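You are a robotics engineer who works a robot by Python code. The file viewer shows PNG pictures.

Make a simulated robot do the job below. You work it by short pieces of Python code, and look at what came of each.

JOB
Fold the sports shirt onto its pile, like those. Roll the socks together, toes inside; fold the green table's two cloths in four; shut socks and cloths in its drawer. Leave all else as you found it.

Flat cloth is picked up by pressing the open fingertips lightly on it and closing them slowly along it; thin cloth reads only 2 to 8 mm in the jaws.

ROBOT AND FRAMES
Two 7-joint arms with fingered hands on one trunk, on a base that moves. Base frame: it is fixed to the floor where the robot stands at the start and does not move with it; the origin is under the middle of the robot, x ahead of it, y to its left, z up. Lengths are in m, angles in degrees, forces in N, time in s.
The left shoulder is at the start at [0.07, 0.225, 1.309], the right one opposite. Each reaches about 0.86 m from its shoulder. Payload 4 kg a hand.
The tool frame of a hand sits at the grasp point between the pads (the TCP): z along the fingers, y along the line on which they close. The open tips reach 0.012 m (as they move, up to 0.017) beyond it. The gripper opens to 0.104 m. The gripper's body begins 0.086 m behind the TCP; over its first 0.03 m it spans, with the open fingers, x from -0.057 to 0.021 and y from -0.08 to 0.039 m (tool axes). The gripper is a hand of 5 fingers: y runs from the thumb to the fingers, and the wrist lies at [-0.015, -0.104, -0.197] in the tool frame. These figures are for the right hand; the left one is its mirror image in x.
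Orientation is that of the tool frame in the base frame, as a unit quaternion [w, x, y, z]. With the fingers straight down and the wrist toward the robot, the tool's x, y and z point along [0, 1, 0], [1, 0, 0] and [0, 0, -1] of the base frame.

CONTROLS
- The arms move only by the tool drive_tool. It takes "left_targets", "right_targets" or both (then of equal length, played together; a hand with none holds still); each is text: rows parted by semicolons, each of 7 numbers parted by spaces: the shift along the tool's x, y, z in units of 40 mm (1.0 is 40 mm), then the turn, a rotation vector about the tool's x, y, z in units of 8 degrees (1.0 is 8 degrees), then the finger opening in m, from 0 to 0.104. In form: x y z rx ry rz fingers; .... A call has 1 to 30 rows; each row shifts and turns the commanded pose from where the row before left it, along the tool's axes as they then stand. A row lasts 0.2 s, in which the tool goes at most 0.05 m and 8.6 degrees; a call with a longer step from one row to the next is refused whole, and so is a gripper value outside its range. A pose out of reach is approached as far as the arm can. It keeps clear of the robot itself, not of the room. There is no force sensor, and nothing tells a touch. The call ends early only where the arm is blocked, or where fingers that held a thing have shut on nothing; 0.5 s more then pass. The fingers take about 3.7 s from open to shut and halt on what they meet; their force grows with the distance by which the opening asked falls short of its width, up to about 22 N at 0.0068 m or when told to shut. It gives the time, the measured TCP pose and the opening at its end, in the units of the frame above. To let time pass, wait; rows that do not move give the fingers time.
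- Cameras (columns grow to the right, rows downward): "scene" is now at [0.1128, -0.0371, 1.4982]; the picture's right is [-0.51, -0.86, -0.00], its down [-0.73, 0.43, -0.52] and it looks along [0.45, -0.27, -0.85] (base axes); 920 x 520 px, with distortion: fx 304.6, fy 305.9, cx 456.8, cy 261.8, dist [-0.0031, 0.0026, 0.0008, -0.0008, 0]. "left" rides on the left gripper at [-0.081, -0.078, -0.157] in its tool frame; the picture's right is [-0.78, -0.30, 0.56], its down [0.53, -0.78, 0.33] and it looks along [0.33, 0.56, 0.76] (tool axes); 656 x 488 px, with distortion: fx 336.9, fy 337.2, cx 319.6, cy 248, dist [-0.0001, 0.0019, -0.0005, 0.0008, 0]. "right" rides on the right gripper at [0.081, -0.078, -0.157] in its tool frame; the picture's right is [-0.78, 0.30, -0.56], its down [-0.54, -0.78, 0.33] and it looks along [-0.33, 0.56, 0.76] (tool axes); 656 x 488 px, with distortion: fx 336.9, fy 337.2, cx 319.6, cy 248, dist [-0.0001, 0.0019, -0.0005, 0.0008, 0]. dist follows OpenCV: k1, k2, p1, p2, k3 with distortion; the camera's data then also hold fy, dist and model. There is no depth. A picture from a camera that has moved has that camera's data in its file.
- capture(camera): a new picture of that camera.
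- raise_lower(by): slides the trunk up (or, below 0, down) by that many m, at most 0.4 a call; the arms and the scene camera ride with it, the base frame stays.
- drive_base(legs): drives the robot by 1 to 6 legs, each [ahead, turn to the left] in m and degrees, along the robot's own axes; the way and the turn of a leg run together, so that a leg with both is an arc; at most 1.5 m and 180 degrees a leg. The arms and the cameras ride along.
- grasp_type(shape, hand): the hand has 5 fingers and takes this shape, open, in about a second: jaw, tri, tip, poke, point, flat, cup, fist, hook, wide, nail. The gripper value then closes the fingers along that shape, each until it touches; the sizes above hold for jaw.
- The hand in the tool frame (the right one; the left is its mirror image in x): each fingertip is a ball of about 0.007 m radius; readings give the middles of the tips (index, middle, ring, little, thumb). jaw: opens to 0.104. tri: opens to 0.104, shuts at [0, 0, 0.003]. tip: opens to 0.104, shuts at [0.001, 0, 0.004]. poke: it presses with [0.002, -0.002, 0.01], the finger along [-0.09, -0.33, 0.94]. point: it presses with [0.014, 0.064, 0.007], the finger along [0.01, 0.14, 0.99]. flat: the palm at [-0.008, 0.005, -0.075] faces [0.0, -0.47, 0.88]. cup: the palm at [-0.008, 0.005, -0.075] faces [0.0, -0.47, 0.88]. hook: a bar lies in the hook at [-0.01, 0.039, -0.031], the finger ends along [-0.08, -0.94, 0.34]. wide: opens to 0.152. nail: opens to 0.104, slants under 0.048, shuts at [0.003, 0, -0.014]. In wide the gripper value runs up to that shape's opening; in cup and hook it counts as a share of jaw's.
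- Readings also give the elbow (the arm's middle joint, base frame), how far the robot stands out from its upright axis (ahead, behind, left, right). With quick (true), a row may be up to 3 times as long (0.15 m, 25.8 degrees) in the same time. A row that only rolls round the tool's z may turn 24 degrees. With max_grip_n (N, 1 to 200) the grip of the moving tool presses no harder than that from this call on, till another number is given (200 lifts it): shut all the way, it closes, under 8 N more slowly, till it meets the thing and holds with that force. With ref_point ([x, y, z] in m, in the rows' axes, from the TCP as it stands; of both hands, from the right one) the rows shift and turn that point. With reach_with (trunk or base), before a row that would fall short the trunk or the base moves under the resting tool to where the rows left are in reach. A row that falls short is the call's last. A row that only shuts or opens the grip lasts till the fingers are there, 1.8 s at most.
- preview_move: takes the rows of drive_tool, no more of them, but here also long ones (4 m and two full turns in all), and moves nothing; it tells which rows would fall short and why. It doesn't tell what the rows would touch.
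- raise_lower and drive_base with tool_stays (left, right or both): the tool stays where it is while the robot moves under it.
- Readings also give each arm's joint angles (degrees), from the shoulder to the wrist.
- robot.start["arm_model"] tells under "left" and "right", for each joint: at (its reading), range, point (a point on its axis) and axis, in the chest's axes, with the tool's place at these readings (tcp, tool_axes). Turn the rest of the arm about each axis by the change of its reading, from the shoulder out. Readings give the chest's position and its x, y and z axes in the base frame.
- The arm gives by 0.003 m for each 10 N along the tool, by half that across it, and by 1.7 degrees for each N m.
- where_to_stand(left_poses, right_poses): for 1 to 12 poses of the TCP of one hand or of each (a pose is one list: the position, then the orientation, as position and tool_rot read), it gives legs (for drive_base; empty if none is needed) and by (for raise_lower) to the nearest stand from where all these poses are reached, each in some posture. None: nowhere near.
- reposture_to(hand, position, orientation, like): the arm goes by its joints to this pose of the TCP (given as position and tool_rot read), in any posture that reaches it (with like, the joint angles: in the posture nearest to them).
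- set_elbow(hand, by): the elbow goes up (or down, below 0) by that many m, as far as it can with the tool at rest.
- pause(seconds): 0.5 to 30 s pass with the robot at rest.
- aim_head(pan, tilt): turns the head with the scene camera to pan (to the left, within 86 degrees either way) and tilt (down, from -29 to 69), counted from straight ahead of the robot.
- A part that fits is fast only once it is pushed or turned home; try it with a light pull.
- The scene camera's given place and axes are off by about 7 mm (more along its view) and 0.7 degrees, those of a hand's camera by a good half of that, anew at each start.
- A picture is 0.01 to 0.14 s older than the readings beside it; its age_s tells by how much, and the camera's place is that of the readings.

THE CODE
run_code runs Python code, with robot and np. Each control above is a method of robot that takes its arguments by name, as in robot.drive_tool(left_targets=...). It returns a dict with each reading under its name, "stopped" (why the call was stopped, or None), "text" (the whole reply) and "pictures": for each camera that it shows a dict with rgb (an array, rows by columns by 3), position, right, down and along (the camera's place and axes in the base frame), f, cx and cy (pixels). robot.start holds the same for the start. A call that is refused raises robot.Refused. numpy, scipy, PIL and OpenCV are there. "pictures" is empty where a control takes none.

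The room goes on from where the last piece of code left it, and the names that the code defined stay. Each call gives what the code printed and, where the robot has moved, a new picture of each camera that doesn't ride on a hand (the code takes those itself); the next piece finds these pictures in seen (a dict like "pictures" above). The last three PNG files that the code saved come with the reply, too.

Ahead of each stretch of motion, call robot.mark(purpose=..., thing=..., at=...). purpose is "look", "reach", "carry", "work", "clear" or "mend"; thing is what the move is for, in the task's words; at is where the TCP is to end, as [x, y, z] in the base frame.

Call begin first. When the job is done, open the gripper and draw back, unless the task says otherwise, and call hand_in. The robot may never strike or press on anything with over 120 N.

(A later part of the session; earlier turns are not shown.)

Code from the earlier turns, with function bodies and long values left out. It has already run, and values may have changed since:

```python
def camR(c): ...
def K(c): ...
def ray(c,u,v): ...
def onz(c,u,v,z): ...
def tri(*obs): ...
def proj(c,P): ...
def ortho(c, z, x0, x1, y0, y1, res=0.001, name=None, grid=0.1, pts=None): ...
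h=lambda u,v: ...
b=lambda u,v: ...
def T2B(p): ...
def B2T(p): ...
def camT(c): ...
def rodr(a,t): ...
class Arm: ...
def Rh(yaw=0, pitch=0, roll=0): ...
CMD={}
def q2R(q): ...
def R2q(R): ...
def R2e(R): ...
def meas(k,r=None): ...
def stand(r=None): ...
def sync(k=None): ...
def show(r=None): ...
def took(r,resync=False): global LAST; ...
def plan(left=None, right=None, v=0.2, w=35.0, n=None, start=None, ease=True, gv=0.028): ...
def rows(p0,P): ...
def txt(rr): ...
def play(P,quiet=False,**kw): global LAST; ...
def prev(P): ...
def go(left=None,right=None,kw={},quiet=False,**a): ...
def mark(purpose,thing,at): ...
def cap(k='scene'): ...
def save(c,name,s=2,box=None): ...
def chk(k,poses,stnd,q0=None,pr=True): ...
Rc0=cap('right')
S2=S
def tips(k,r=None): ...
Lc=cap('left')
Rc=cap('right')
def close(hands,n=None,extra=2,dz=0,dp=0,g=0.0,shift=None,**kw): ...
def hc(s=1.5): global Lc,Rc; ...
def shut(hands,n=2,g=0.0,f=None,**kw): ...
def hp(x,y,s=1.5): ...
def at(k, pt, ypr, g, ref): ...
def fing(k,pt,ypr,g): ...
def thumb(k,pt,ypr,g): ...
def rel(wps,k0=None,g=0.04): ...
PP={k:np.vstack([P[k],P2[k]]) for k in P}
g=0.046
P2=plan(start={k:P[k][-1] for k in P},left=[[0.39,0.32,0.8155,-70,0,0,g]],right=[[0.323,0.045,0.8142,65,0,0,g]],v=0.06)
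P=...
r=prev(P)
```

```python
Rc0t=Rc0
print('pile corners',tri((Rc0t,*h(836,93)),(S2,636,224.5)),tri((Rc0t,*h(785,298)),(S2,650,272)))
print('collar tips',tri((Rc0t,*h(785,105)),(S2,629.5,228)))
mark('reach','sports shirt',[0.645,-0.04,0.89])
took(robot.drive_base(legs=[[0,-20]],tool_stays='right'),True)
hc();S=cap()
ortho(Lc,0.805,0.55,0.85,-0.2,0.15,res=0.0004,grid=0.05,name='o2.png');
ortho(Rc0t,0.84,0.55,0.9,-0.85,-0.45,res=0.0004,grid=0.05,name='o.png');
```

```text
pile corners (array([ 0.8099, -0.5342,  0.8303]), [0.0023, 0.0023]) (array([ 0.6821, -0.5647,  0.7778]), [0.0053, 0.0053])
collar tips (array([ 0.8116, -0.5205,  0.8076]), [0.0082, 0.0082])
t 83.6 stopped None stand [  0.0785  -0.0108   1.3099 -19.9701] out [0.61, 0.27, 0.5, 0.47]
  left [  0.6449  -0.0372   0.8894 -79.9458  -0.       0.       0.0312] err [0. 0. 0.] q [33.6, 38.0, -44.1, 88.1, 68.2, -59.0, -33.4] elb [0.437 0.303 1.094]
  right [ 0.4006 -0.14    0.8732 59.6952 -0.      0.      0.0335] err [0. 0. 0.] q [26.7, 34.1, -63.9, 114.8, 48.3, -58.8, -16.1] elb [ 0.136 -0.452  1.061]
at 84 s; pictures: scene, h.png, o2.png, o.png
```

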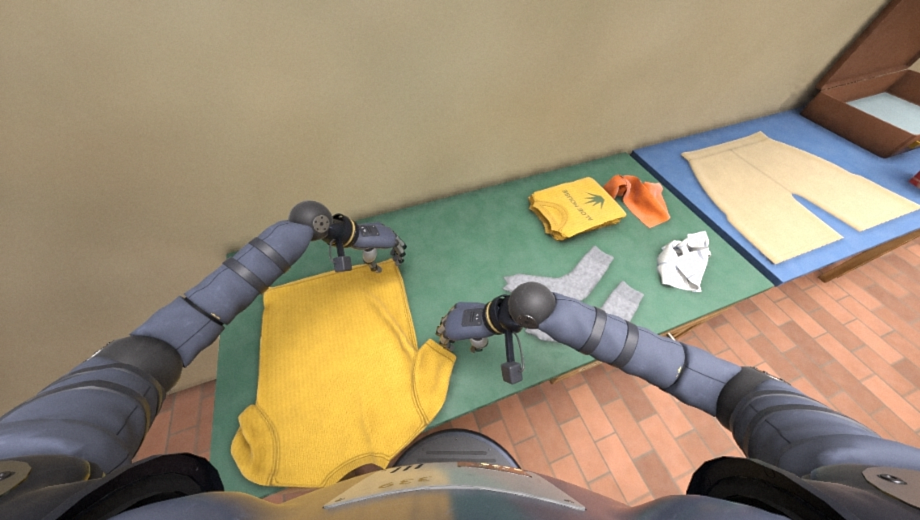

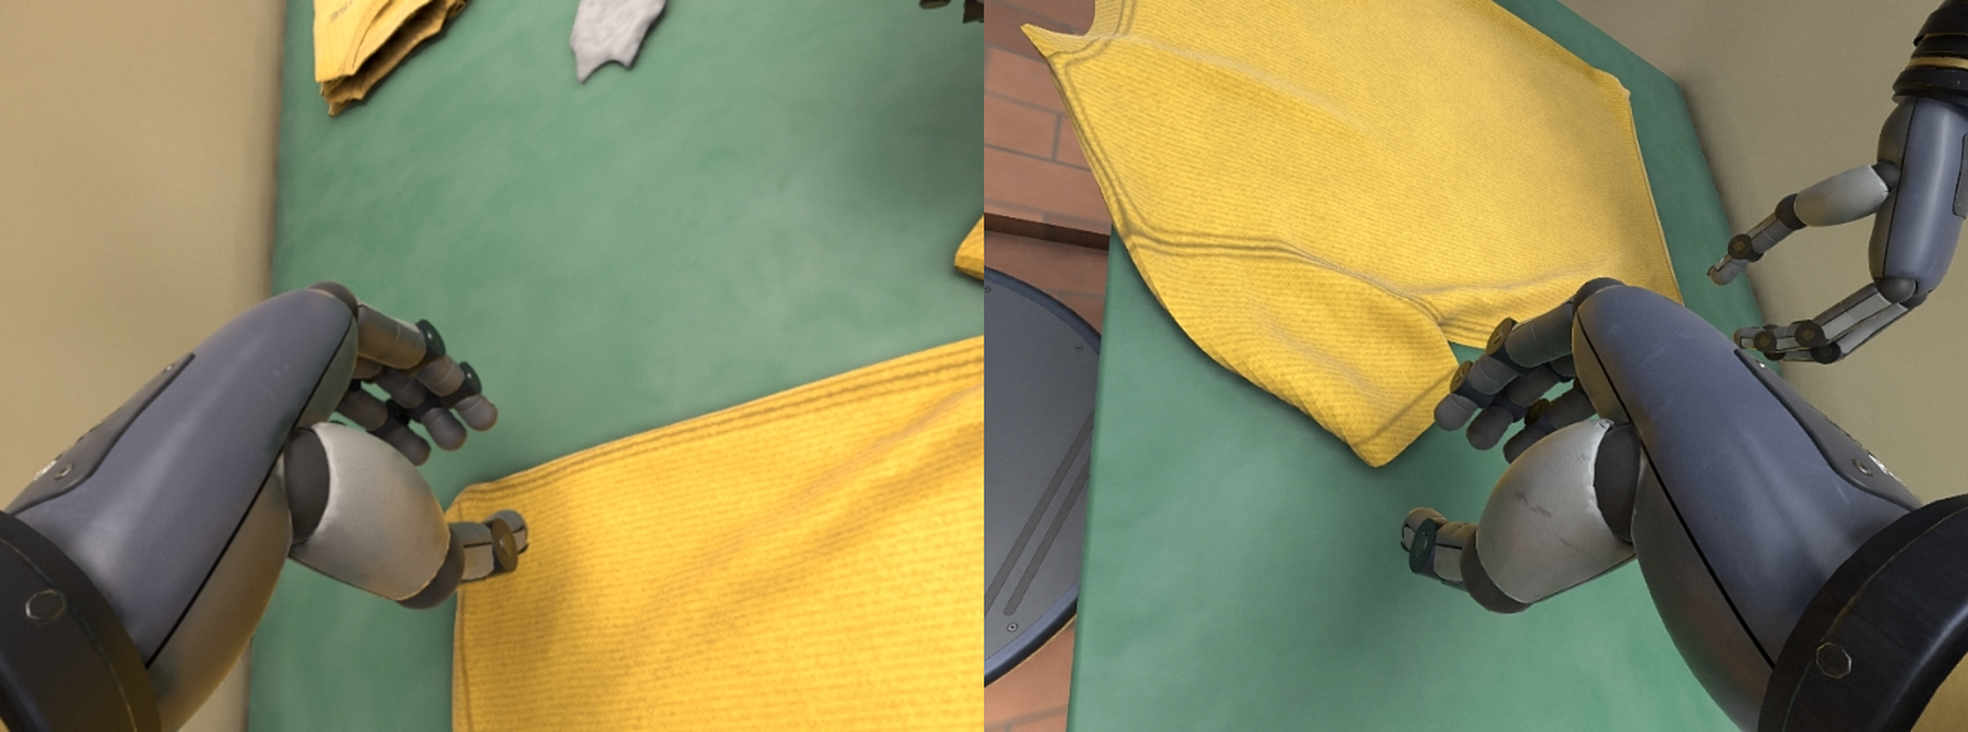

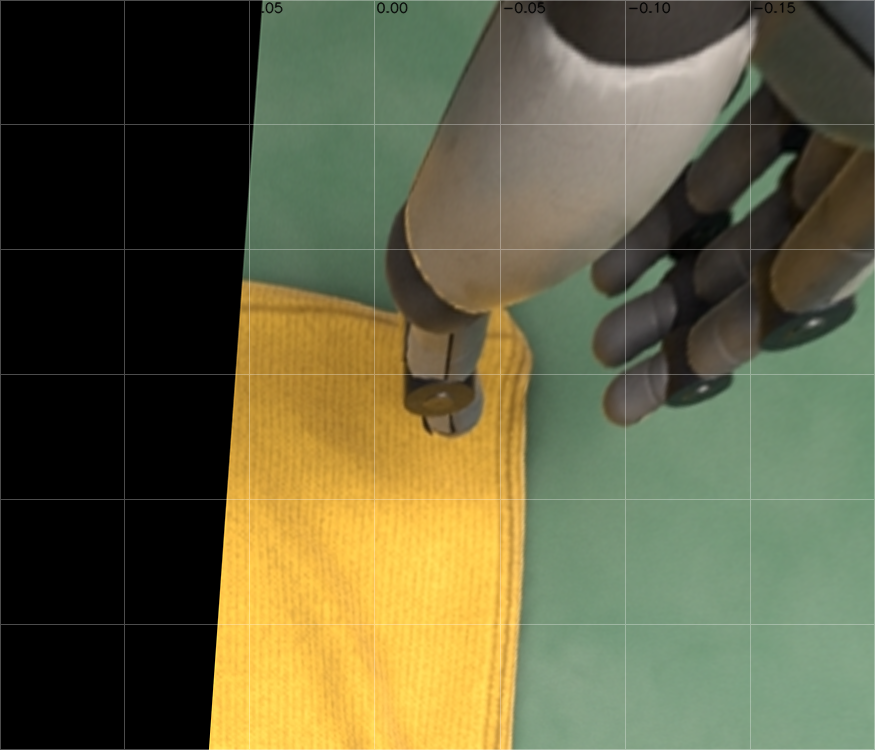

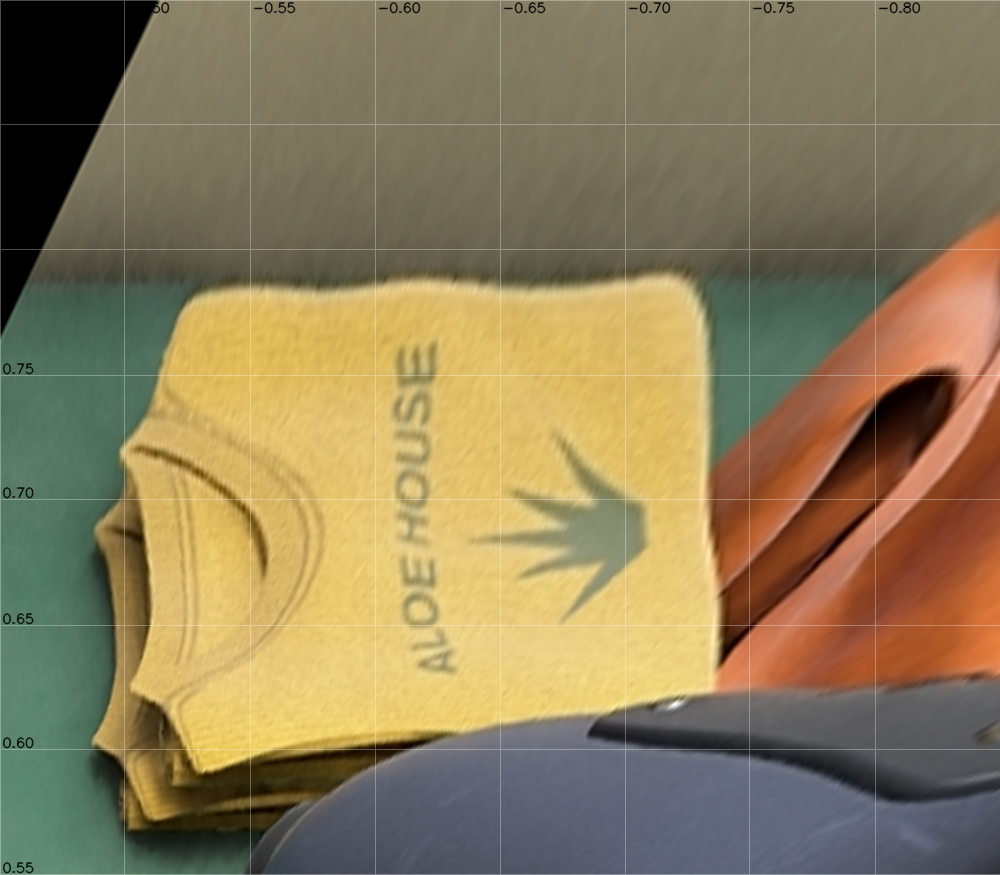

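```python
g=0.032
mark('reach','sports shirt',[0.402,-0.096,0.812])
go(left=[[0.692,-0.032,0.84,-82,0,0,g],[0.697,-0.032,0.8112,-82,0,0,g]],right=[[0.402,-0.10,0.84,78,0,0,g],[0.402,-0.096,0.8118,80,0,0,g]],v=0.09)
hc()
```

```text
t 85.6 stopped None stand [  0.0772  -0.0107   1.3101 -19.9473] out [0.66, 0.27, 0.45, 0.42]
  left [  0.6971  -0.0324   0.8138 -81.8344   0.2242  -0.0472   0.0311] err [ 0.0001 -0.0004  0.0026] q [37.3, 28.2, -43.6, 60.6, 75.7, -54.9, -56.8] elb [0.45  0.247 1.082]
  right [ 0.4019 -0.0949  0.8131 79.9026  0.4468 -0.2509  0.0335] err [-0.0001  0.0011  0.0013] q [30.6, 25.0, -72.0, 98.2, 60.6, -55.6, -41.8] elb [ 0.178 -0.416  1.049]
at 86 s; pictures: scene, h.png
```

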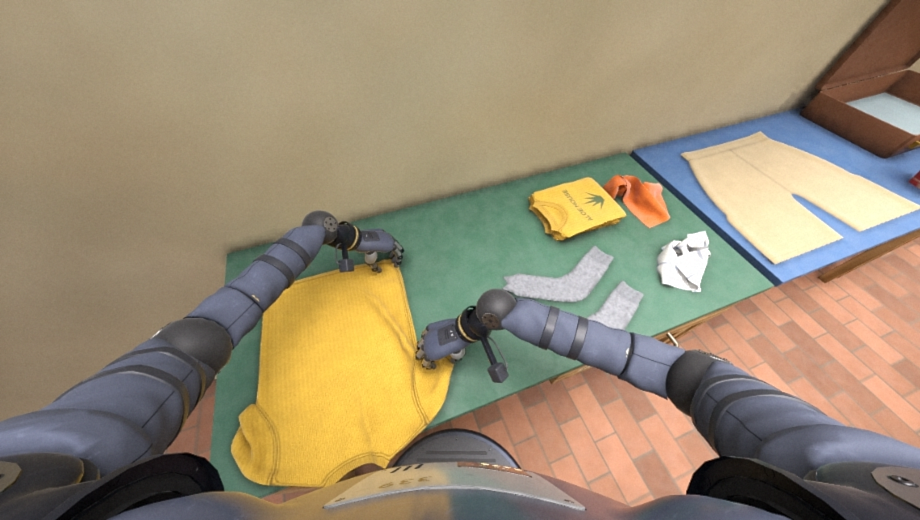

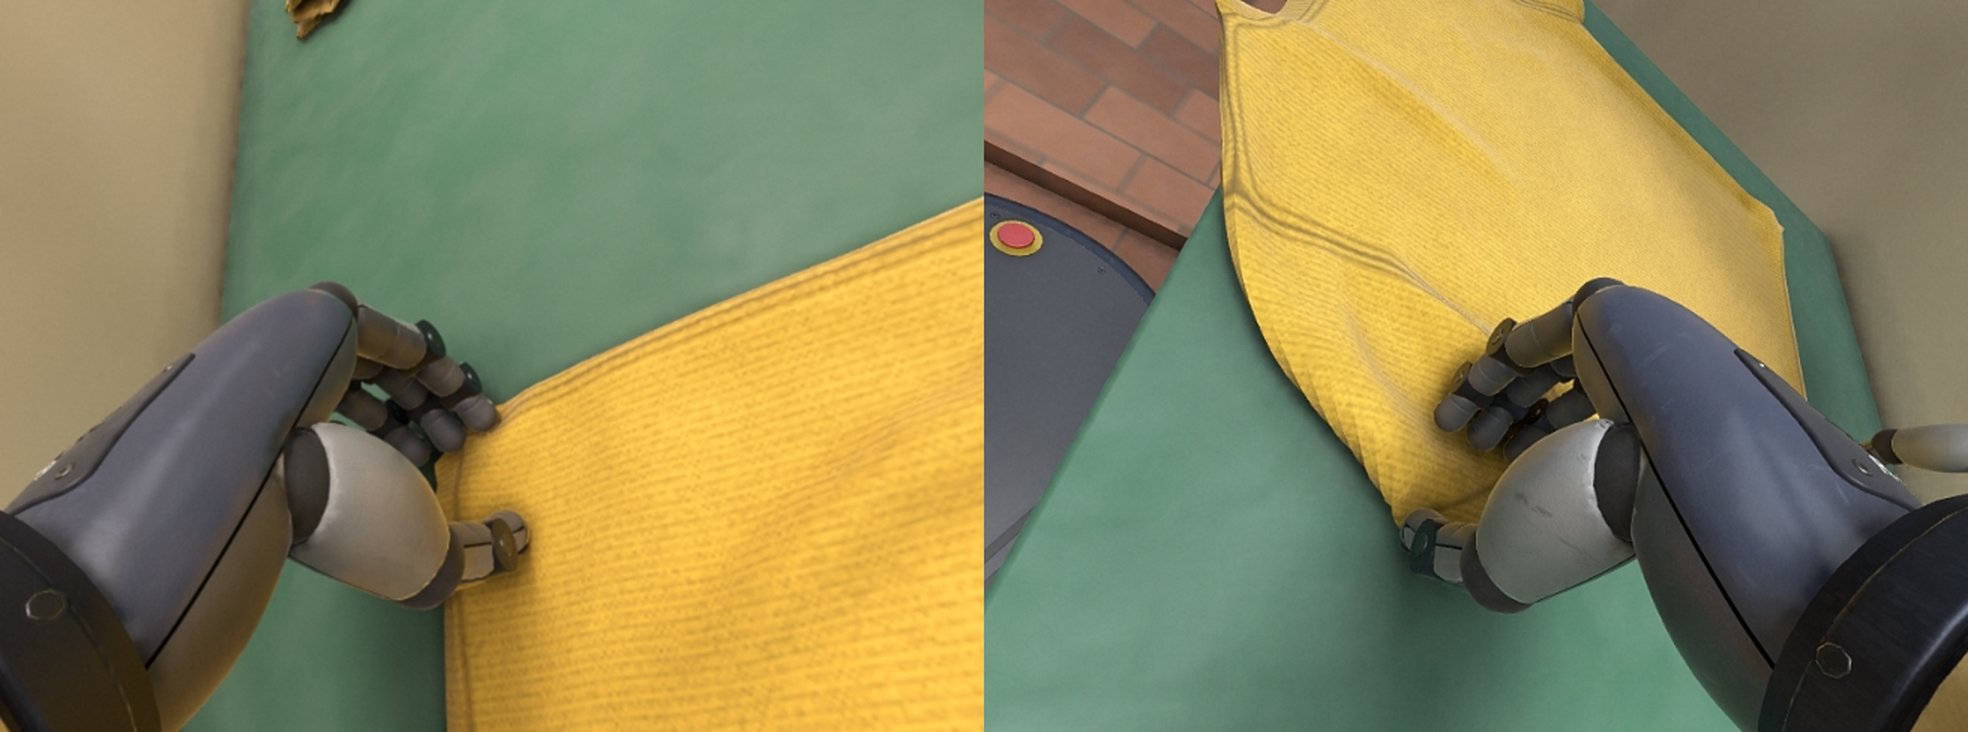

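```python
shut(['left','right'],n=2,f=7.5)
hc()
```

```text
t 88.0 stopped None stand [  0.0772  -0.0108   1.3099 -19.9416] out [0.66, 0.27, 0.45, 0.42]
  left [  0.6971  -0.0324   0.8145 -81.8344   0.2242  -0.0472   0.    ] err [ 0.0001 -0.0004  0.0033] q [37.3, 28.3, -43.7, 60.9, 75.6, -54.9, -56.5] elb [0.45  0.247 1.082]
  right [ 0.4017 -0.0945  0.8141 79.9021  0.3378 -0.1309  0.    ] err [-0.0003  0.0015  0.0023] q [30.6, 25.0, -72.0, 98.4, 60.5, -55.8, -41.6] elb [ 0.178 -0.416  1.049]
left tips [[-0.0071, 0.0025, 0.0031], [0.0108, 0.0043, 0.0031], [0.0274, -0.0014, -0.001], [0.0416, 0.0021, -0.012], [0.0004, -0.0104, 0.0051]]
right tips [[0.007, 0.0011, 0.0038], [-0.0112, 0.0023, 0.0044], [-0.0279, -0.0002, -0.0002], [-0.0426, 0.0021, -0.0117], [0.0007, -0.0115, 0.0041]]
at 88 s; pictures: scene, h.png
```

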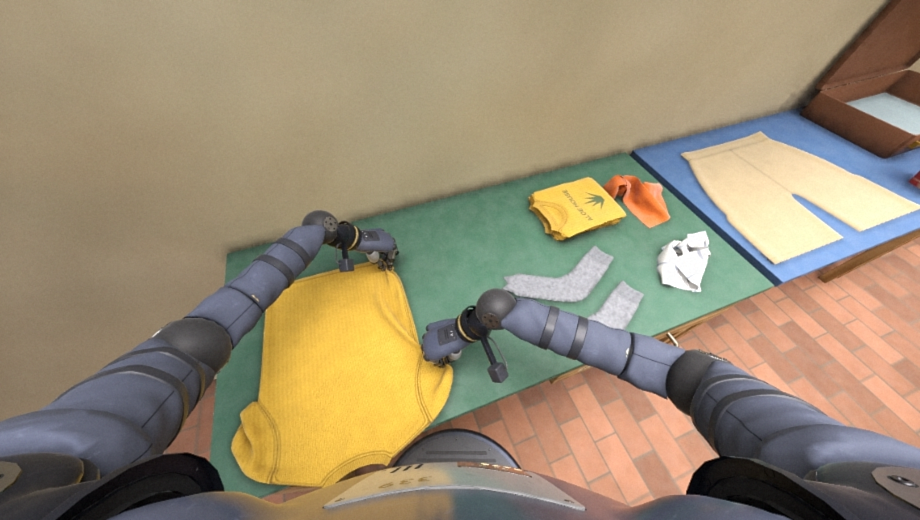

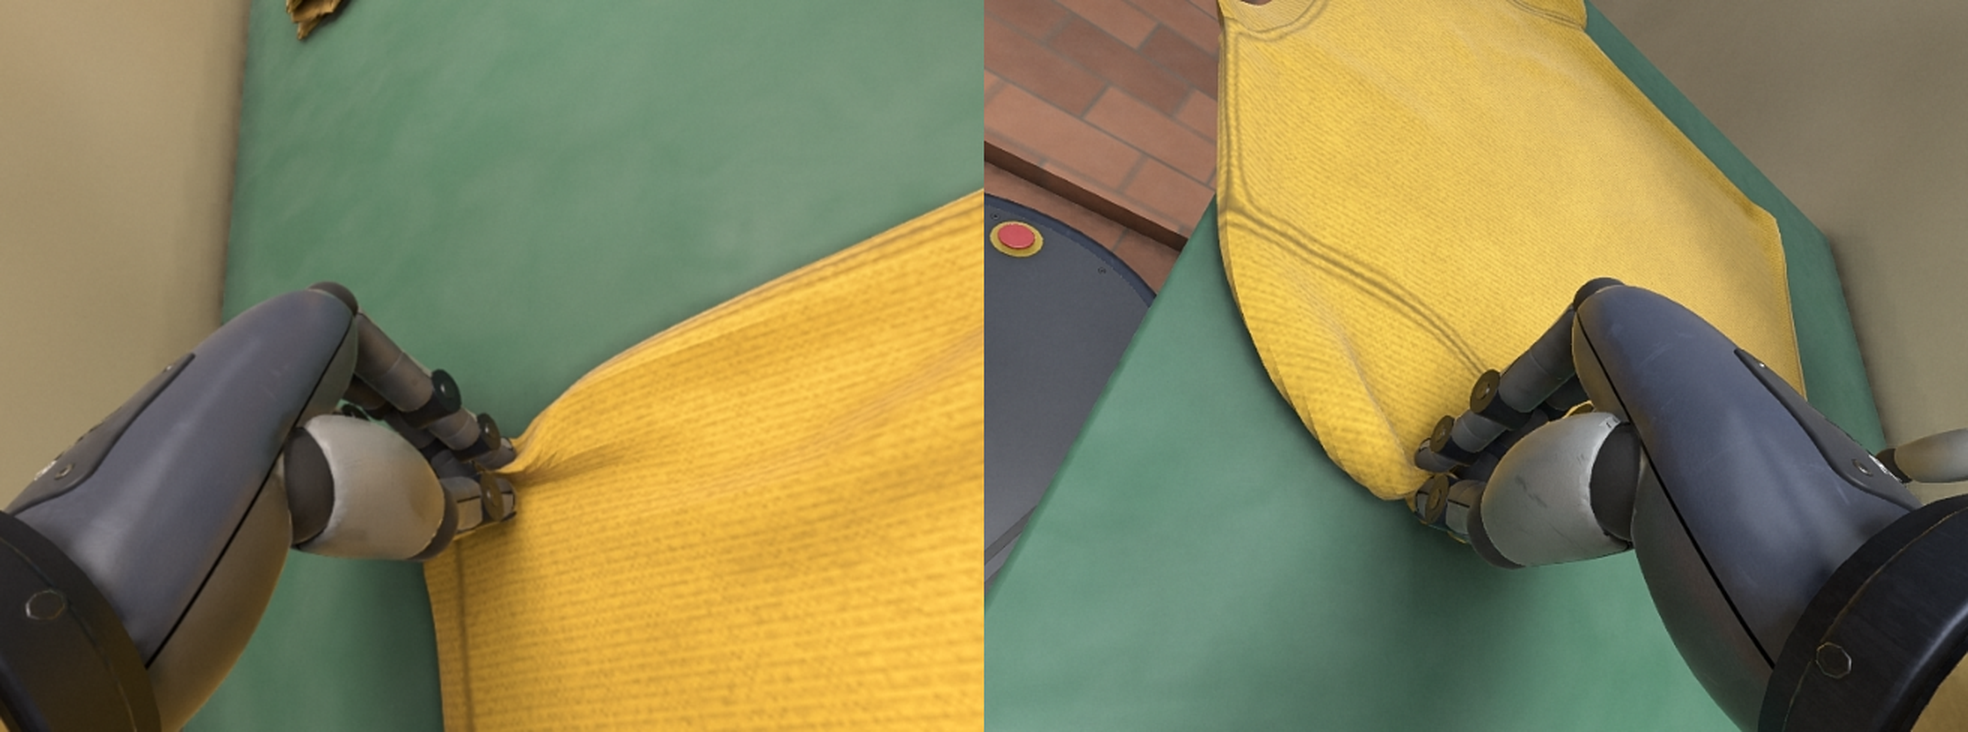

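```python
mark('work','sports shirt',[0.44,-0.213,0.826])
P=plan(left=[[0.70,-0.042,0.824,-82,3,0,0],[0.733,-0.135,0.826,-78,12,0,0]],right=[[0.405,-0.107,0.824,80,-2,0,0],[0.44,-0.213,0.826,80,-5,0,0]],v=0.07)
r=prev(P)
if 'every row' in r['text']:
    play(P)
    hc();S=cap();ortho(S,0.805,0.22,0.85,-0.35,0.4,res=0.0006,name='o.png',grid=0.05);
```

```text
every row is in reach
left fingertips at the last pose, as now bent (base frame): [[0.738, 0.061, 0.823], [0.754, 0.068, 0.823], [0.766, 0.081, 0.826], [0.779, 0.087, 0.838], [0.738, 0.076, 0.819]]
right fingertips at the last pose, as now bent (base frame): [[0.474, -0.086, 0.822], [0.492, -0.083, 0.822], [0.509, -0.084, 0.826], [0.523, -0.08, 0.838], [0.482, -0.098, 0.823]]
t 90.7 stopped None stand [  0.0785  -0.011    1.3099 -19.9473] out [0.71, 0.27, 0.37, 0.47]
  left [  0.7328  -0.1347   0.8261 -78.1344  11.9195  -0.0764   0.    ] err [-0.0002  0.0003  0.0001] q [43.3, 14.3, -38.5, 42.5, 81.6, -47.7, -67.8] elb [0.463 0.163 1.086]
  right [ 0.4401 -0.213   0.8254 79.9027 -5.0537 -0.1014  0.    ] err [ 0.0001 -0.     -0.0006] q [36.9, 33.1, -67.4, 93.5, 72.1, -61.3, -53.7] elb [ 0.178 -0.462  1.085]
at 91 s; pictures: scene, h.png, o.png
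```

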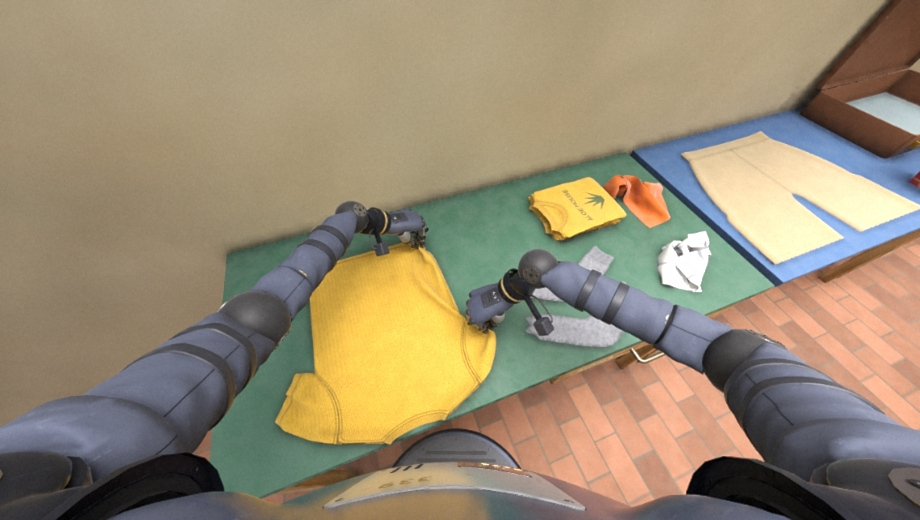

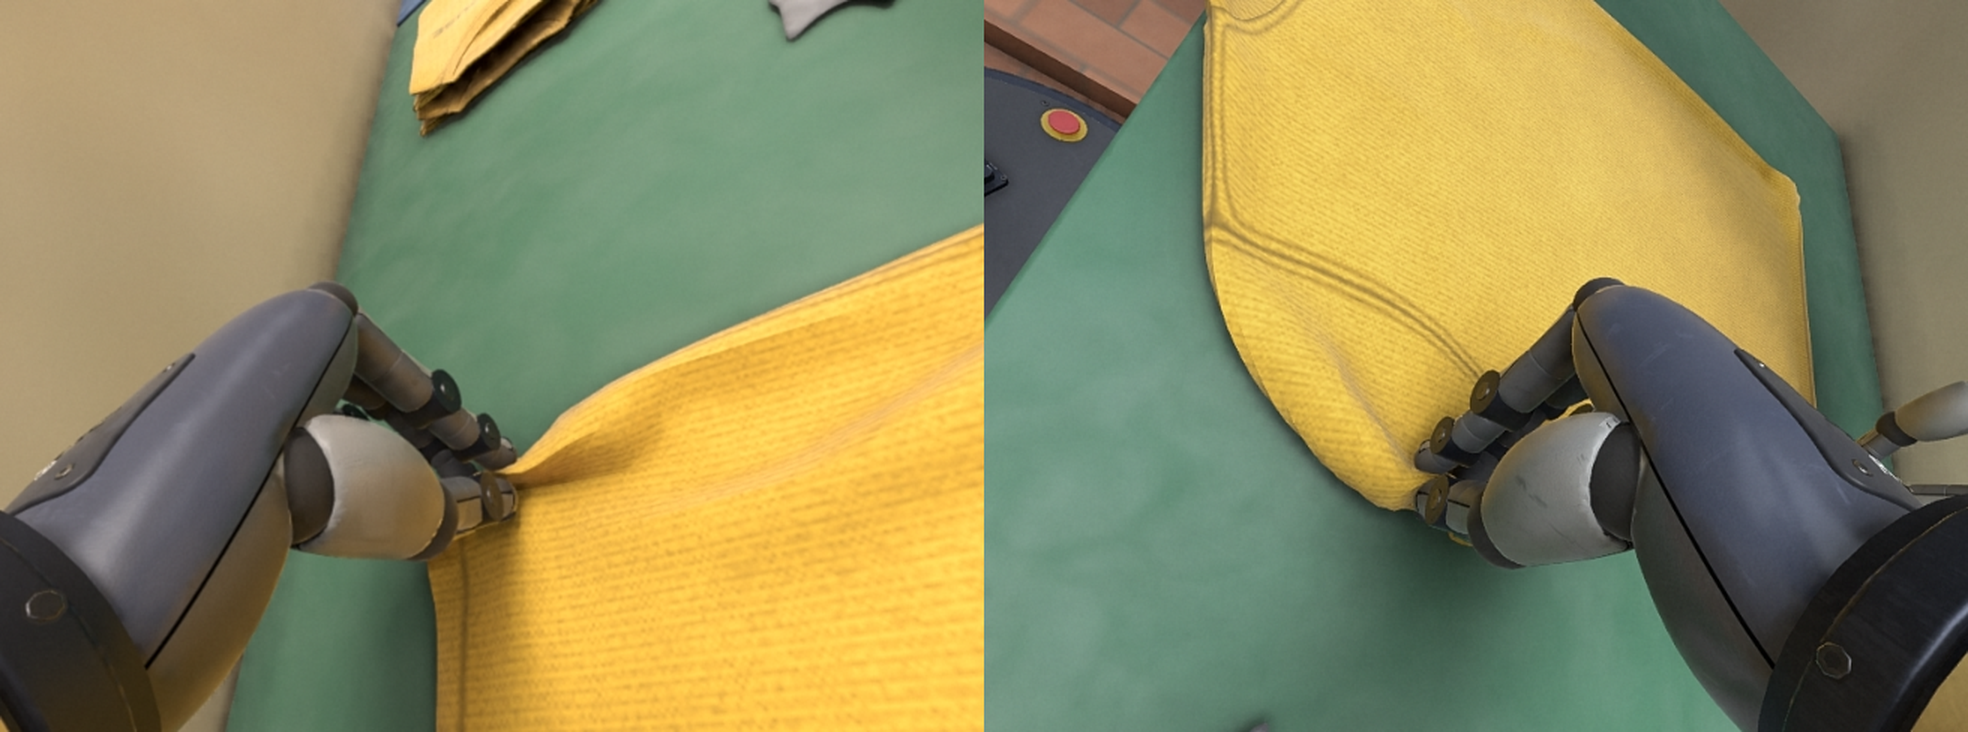

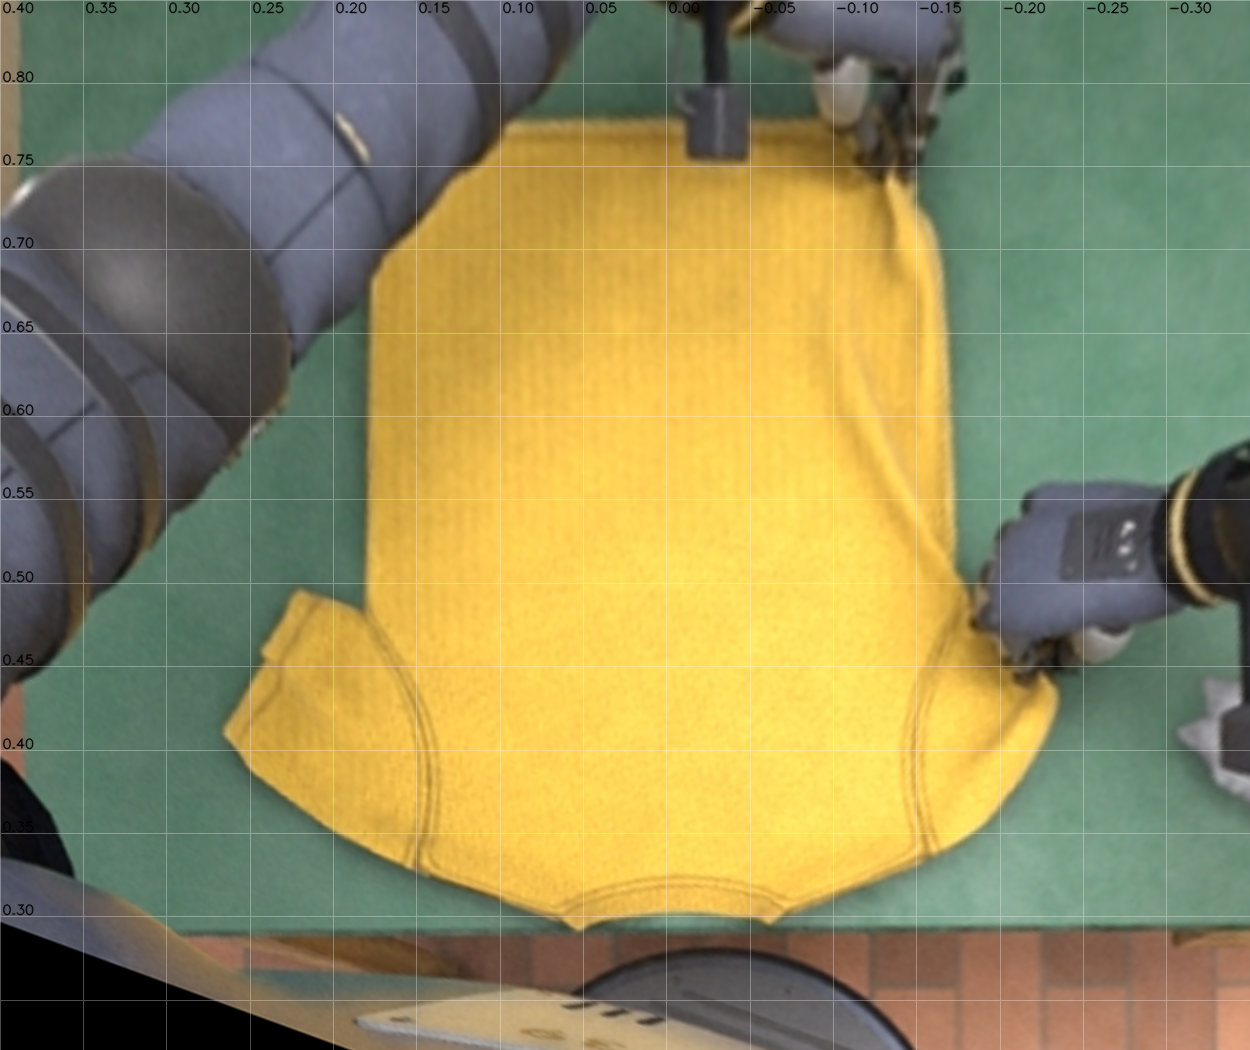

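```python
mark('work','sports shirt',[0.442,0.012,0.832])
P=plan(left=[[0.733,-0.127,0.845,-80,15,0,0],[0.733,-0.103,0.857,-82,20,0,0],[0.733,-0.073,0.849,-84,26,0,0],[0.733,-0.052,0.828,-85,30,0,0]],
       right=[[0.44,-0.183,0.872,82,-8,0,0],[0.44,-0.11,0.905,85,-14,0,0],[0.441,-0.035,0.88,88,-22,0,0],[0.442,0.012,0.832,90,-28,0,0]],v=0.09)
r=prev(P)
if 'every row' in r['text']:
    play(P)
    hc();S=cap();ortho(S,0.808,0.22,0.85,-0.35,0.4,res=0.0006,name='o.png',grid=0.05);
```

```text
every row is in reach
left fingertips at the last pose, as now bent (base frame): [[0.715, 0.14, 0.826], [0.732, 0.146, 0.827], [0.745, 0.157, 0.828], [0.758, 0.166, 0.84], [0.717, 0.154, 0.818]]
right fingertips at the last pose, as now bent (base frame): [[0.416, 0.128, 0.828], [0.433, 0.133, 0.827], [0.449, 0.138, 0.832], [0.462, 0.149, 0.842], [0.426, 0.12, 0.834]]
t 94.9 stopped None stand [  0.0785  -0.0108   1.3102 -19.9473] out [0.68, 0.27, 0.42, 0.31]
  left [  0.7327  -0.052    0.828  -84.9186  29.6461  -0.2311   0.    ] err [-0.0003  0.     -0.    ] q [39.3, 18.6, -21.4, 31.1, 103.2, -64.8, -103.8] elb [0.455 0.196 1.078]
  right [  0.4416   0.0123   0.8316  89.9886 -27.9224  -0.1503   0.    ] err [-0.0004  0.0003 -0.0004] q [46.7, -8.7, -89.2, 75.0, 50.5, -78.0, -25.6] elb [ 0.312 -0.261  1.089]
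at 95 s; pictures: scene, h.png, o.png
```

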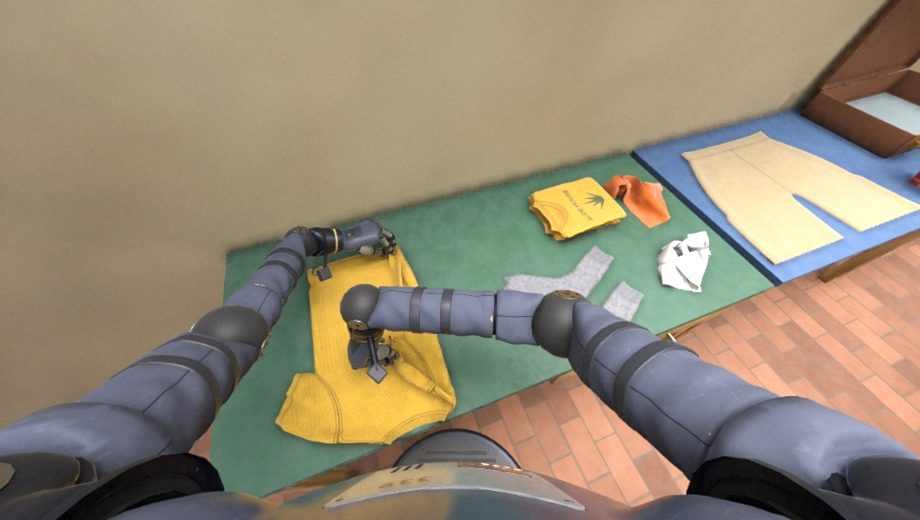

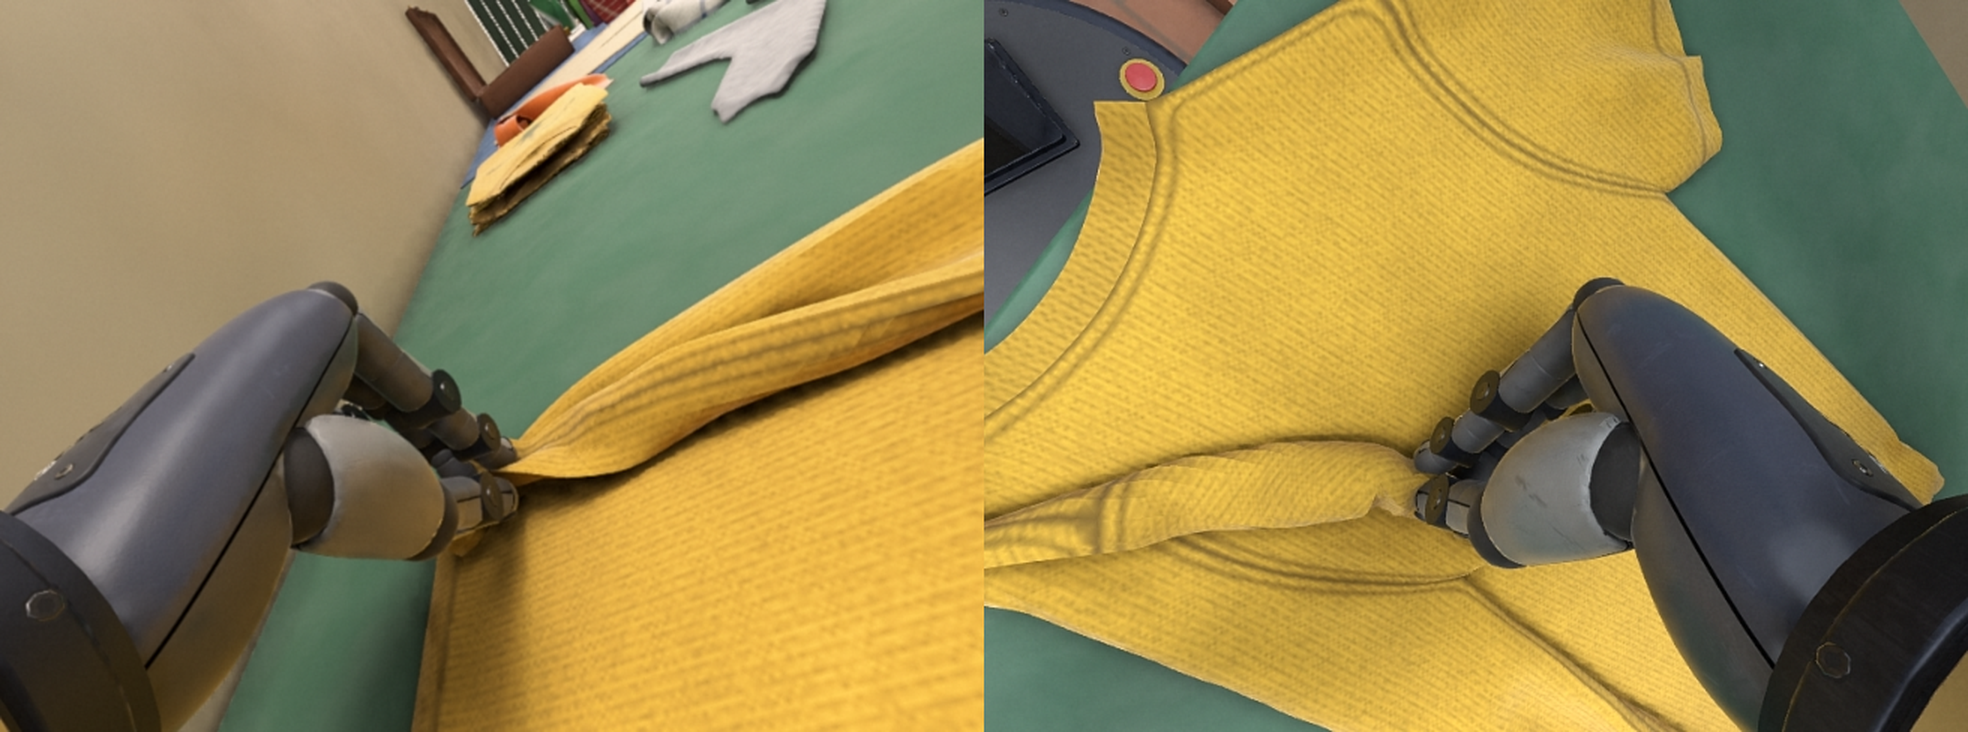

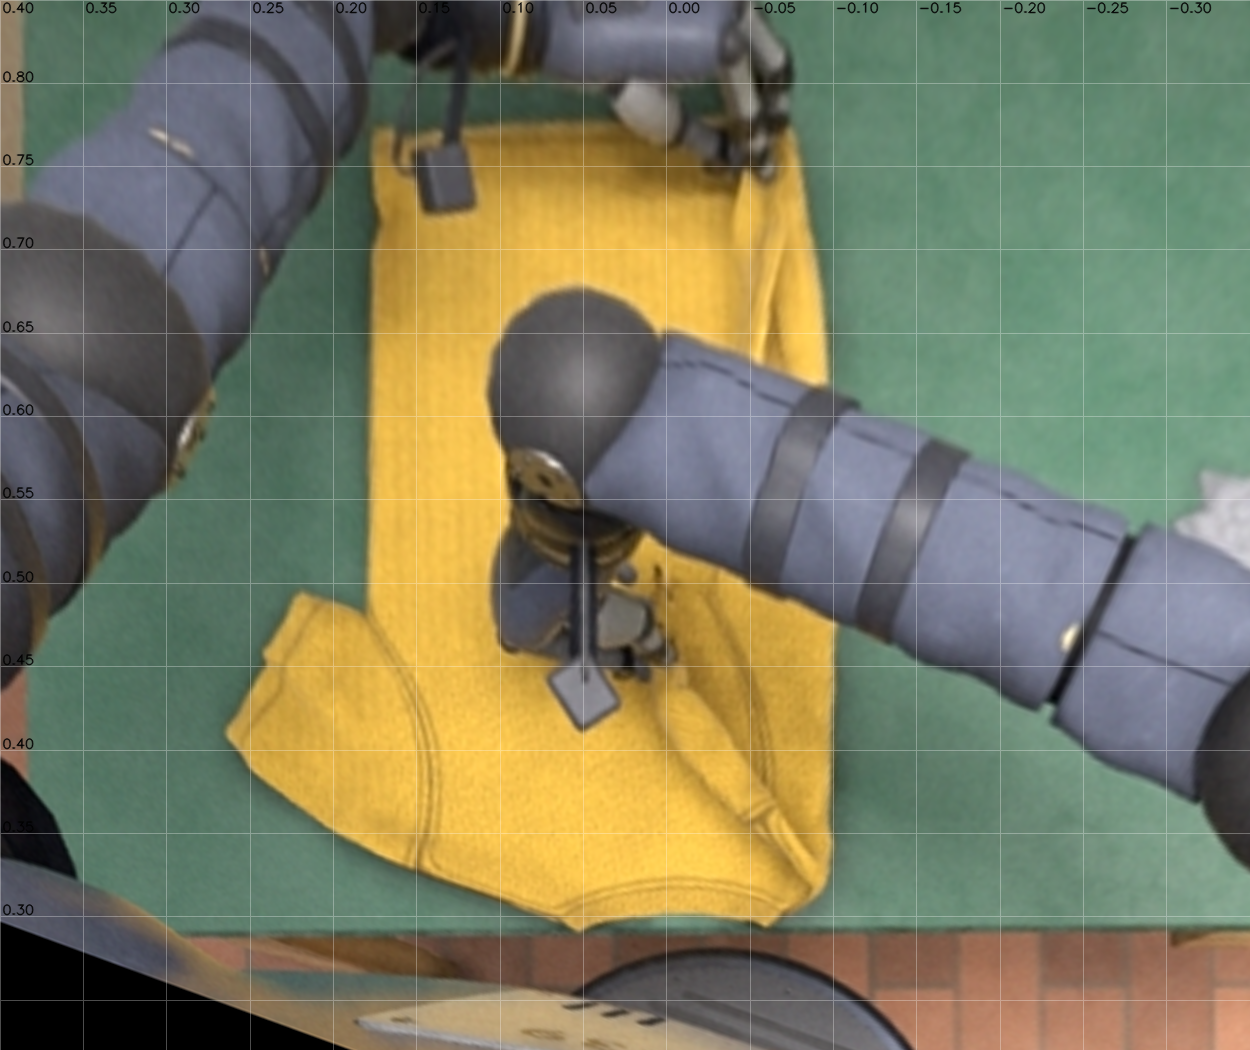

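```python
mark('clear','sports shirt',[0.44,0.03,0.88])
go(left=[[0.733,-0.057,0.822,-85,26,0,0]],right=[[0.44,0.011,0.824,90,-26,0,0]],v=0.04,quiet=True)
P={'left':np.array([[0.733,-0.057,0.8235,-85,22,0,0.026],[0.733,-0.057,0.825,-85,18,0,0.026],[0.733,-0.056,0.826,-85,13,0,0.026],[0.733,-0.054,0.827,-85,8,0,0.026],[0.733,-0.05,0.828,-85,4,0,0.028]]),
   'right':np.array([[0.44,0.011,0.825,90,-22,0,0.026],[0.44,0.011,0.826,90,-18,0,0.026],[0.44,0.012,0.827,90,-13,0,0.026],[0.44,0.014,0.828,90,-8,0,0.026],[0.44,0.018,0.83,90,-4,0,0.028]])}
P2=plan(start={k:P[k][-1] for k in P},left=[[0.73,-0.02,0.835,-83,0,0,0.032],[0.68,0.06,0.885,-80,0,0,0.032],[0.56,0.20,0.90,-80,0,0,0.032]],right=[[0.44,0.04,0.845,86,0,0,0.032],[0.47,0.02,0.89,70,0,0,0.032],[0.55,-0.12,0.90,45,0,0,0.032]],v=0.16)
PP={k:np.vstack([P[k],P2[k]]) for k in P}
r=prev(PP)
if 'every row' in r['text']:
    play(PP)
    hc();S=cap();ortho(S,0.808,0.22,0.85,-0.35,0.4,res=0.0006,name='o.png',grid=0.05);
```

```text
every row is in reach
left fingertips at the last pose, as now bent (base frame): [[0.481, 0.337, 0.897], [0.497, 0.344, 0.897], [0.51, 0.356, 0.901], [0.525, 0.359, 0.913], [0.481, 0.353, 0.896]]
right fingertips at the last pose, as now bent (base frame): [[0.556, 0.037, 0.896], [0.572, 0.029, 0.896], [0.586, 0.018, 0.9], [0.6, 0.013, 0.912], [0.557, 0.022, 0.896]]
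t 99.8 stopped None stand [  0.0785  -0.0108   1.3102 -19.9473] out [0.55, 0.27, 0.62, 0.38]
  left [  0.5606   0.1995   0.9006 -79.9456  -0.0863   0.1372   0.0314] err [ 0.0006 -0.0005  0.0006] q [-5.9, 79.7, -25.3, 106.0, 105.2, -38.6, -60.8] elb [0.342 0.477 1.241]
  right [ 0.5499 -0.1198  0.8997 44.8547 -0.0584  0.2216  0.0293] err [-0.0001  0.0002 -0.0003] q [40.2, 17.0, -62.5, 92.3, 46.4, -60.6, -5.3] elb [ 0.242 -0.394  1.071]
at 100 s; pictures: scene, h.png, o.png
```

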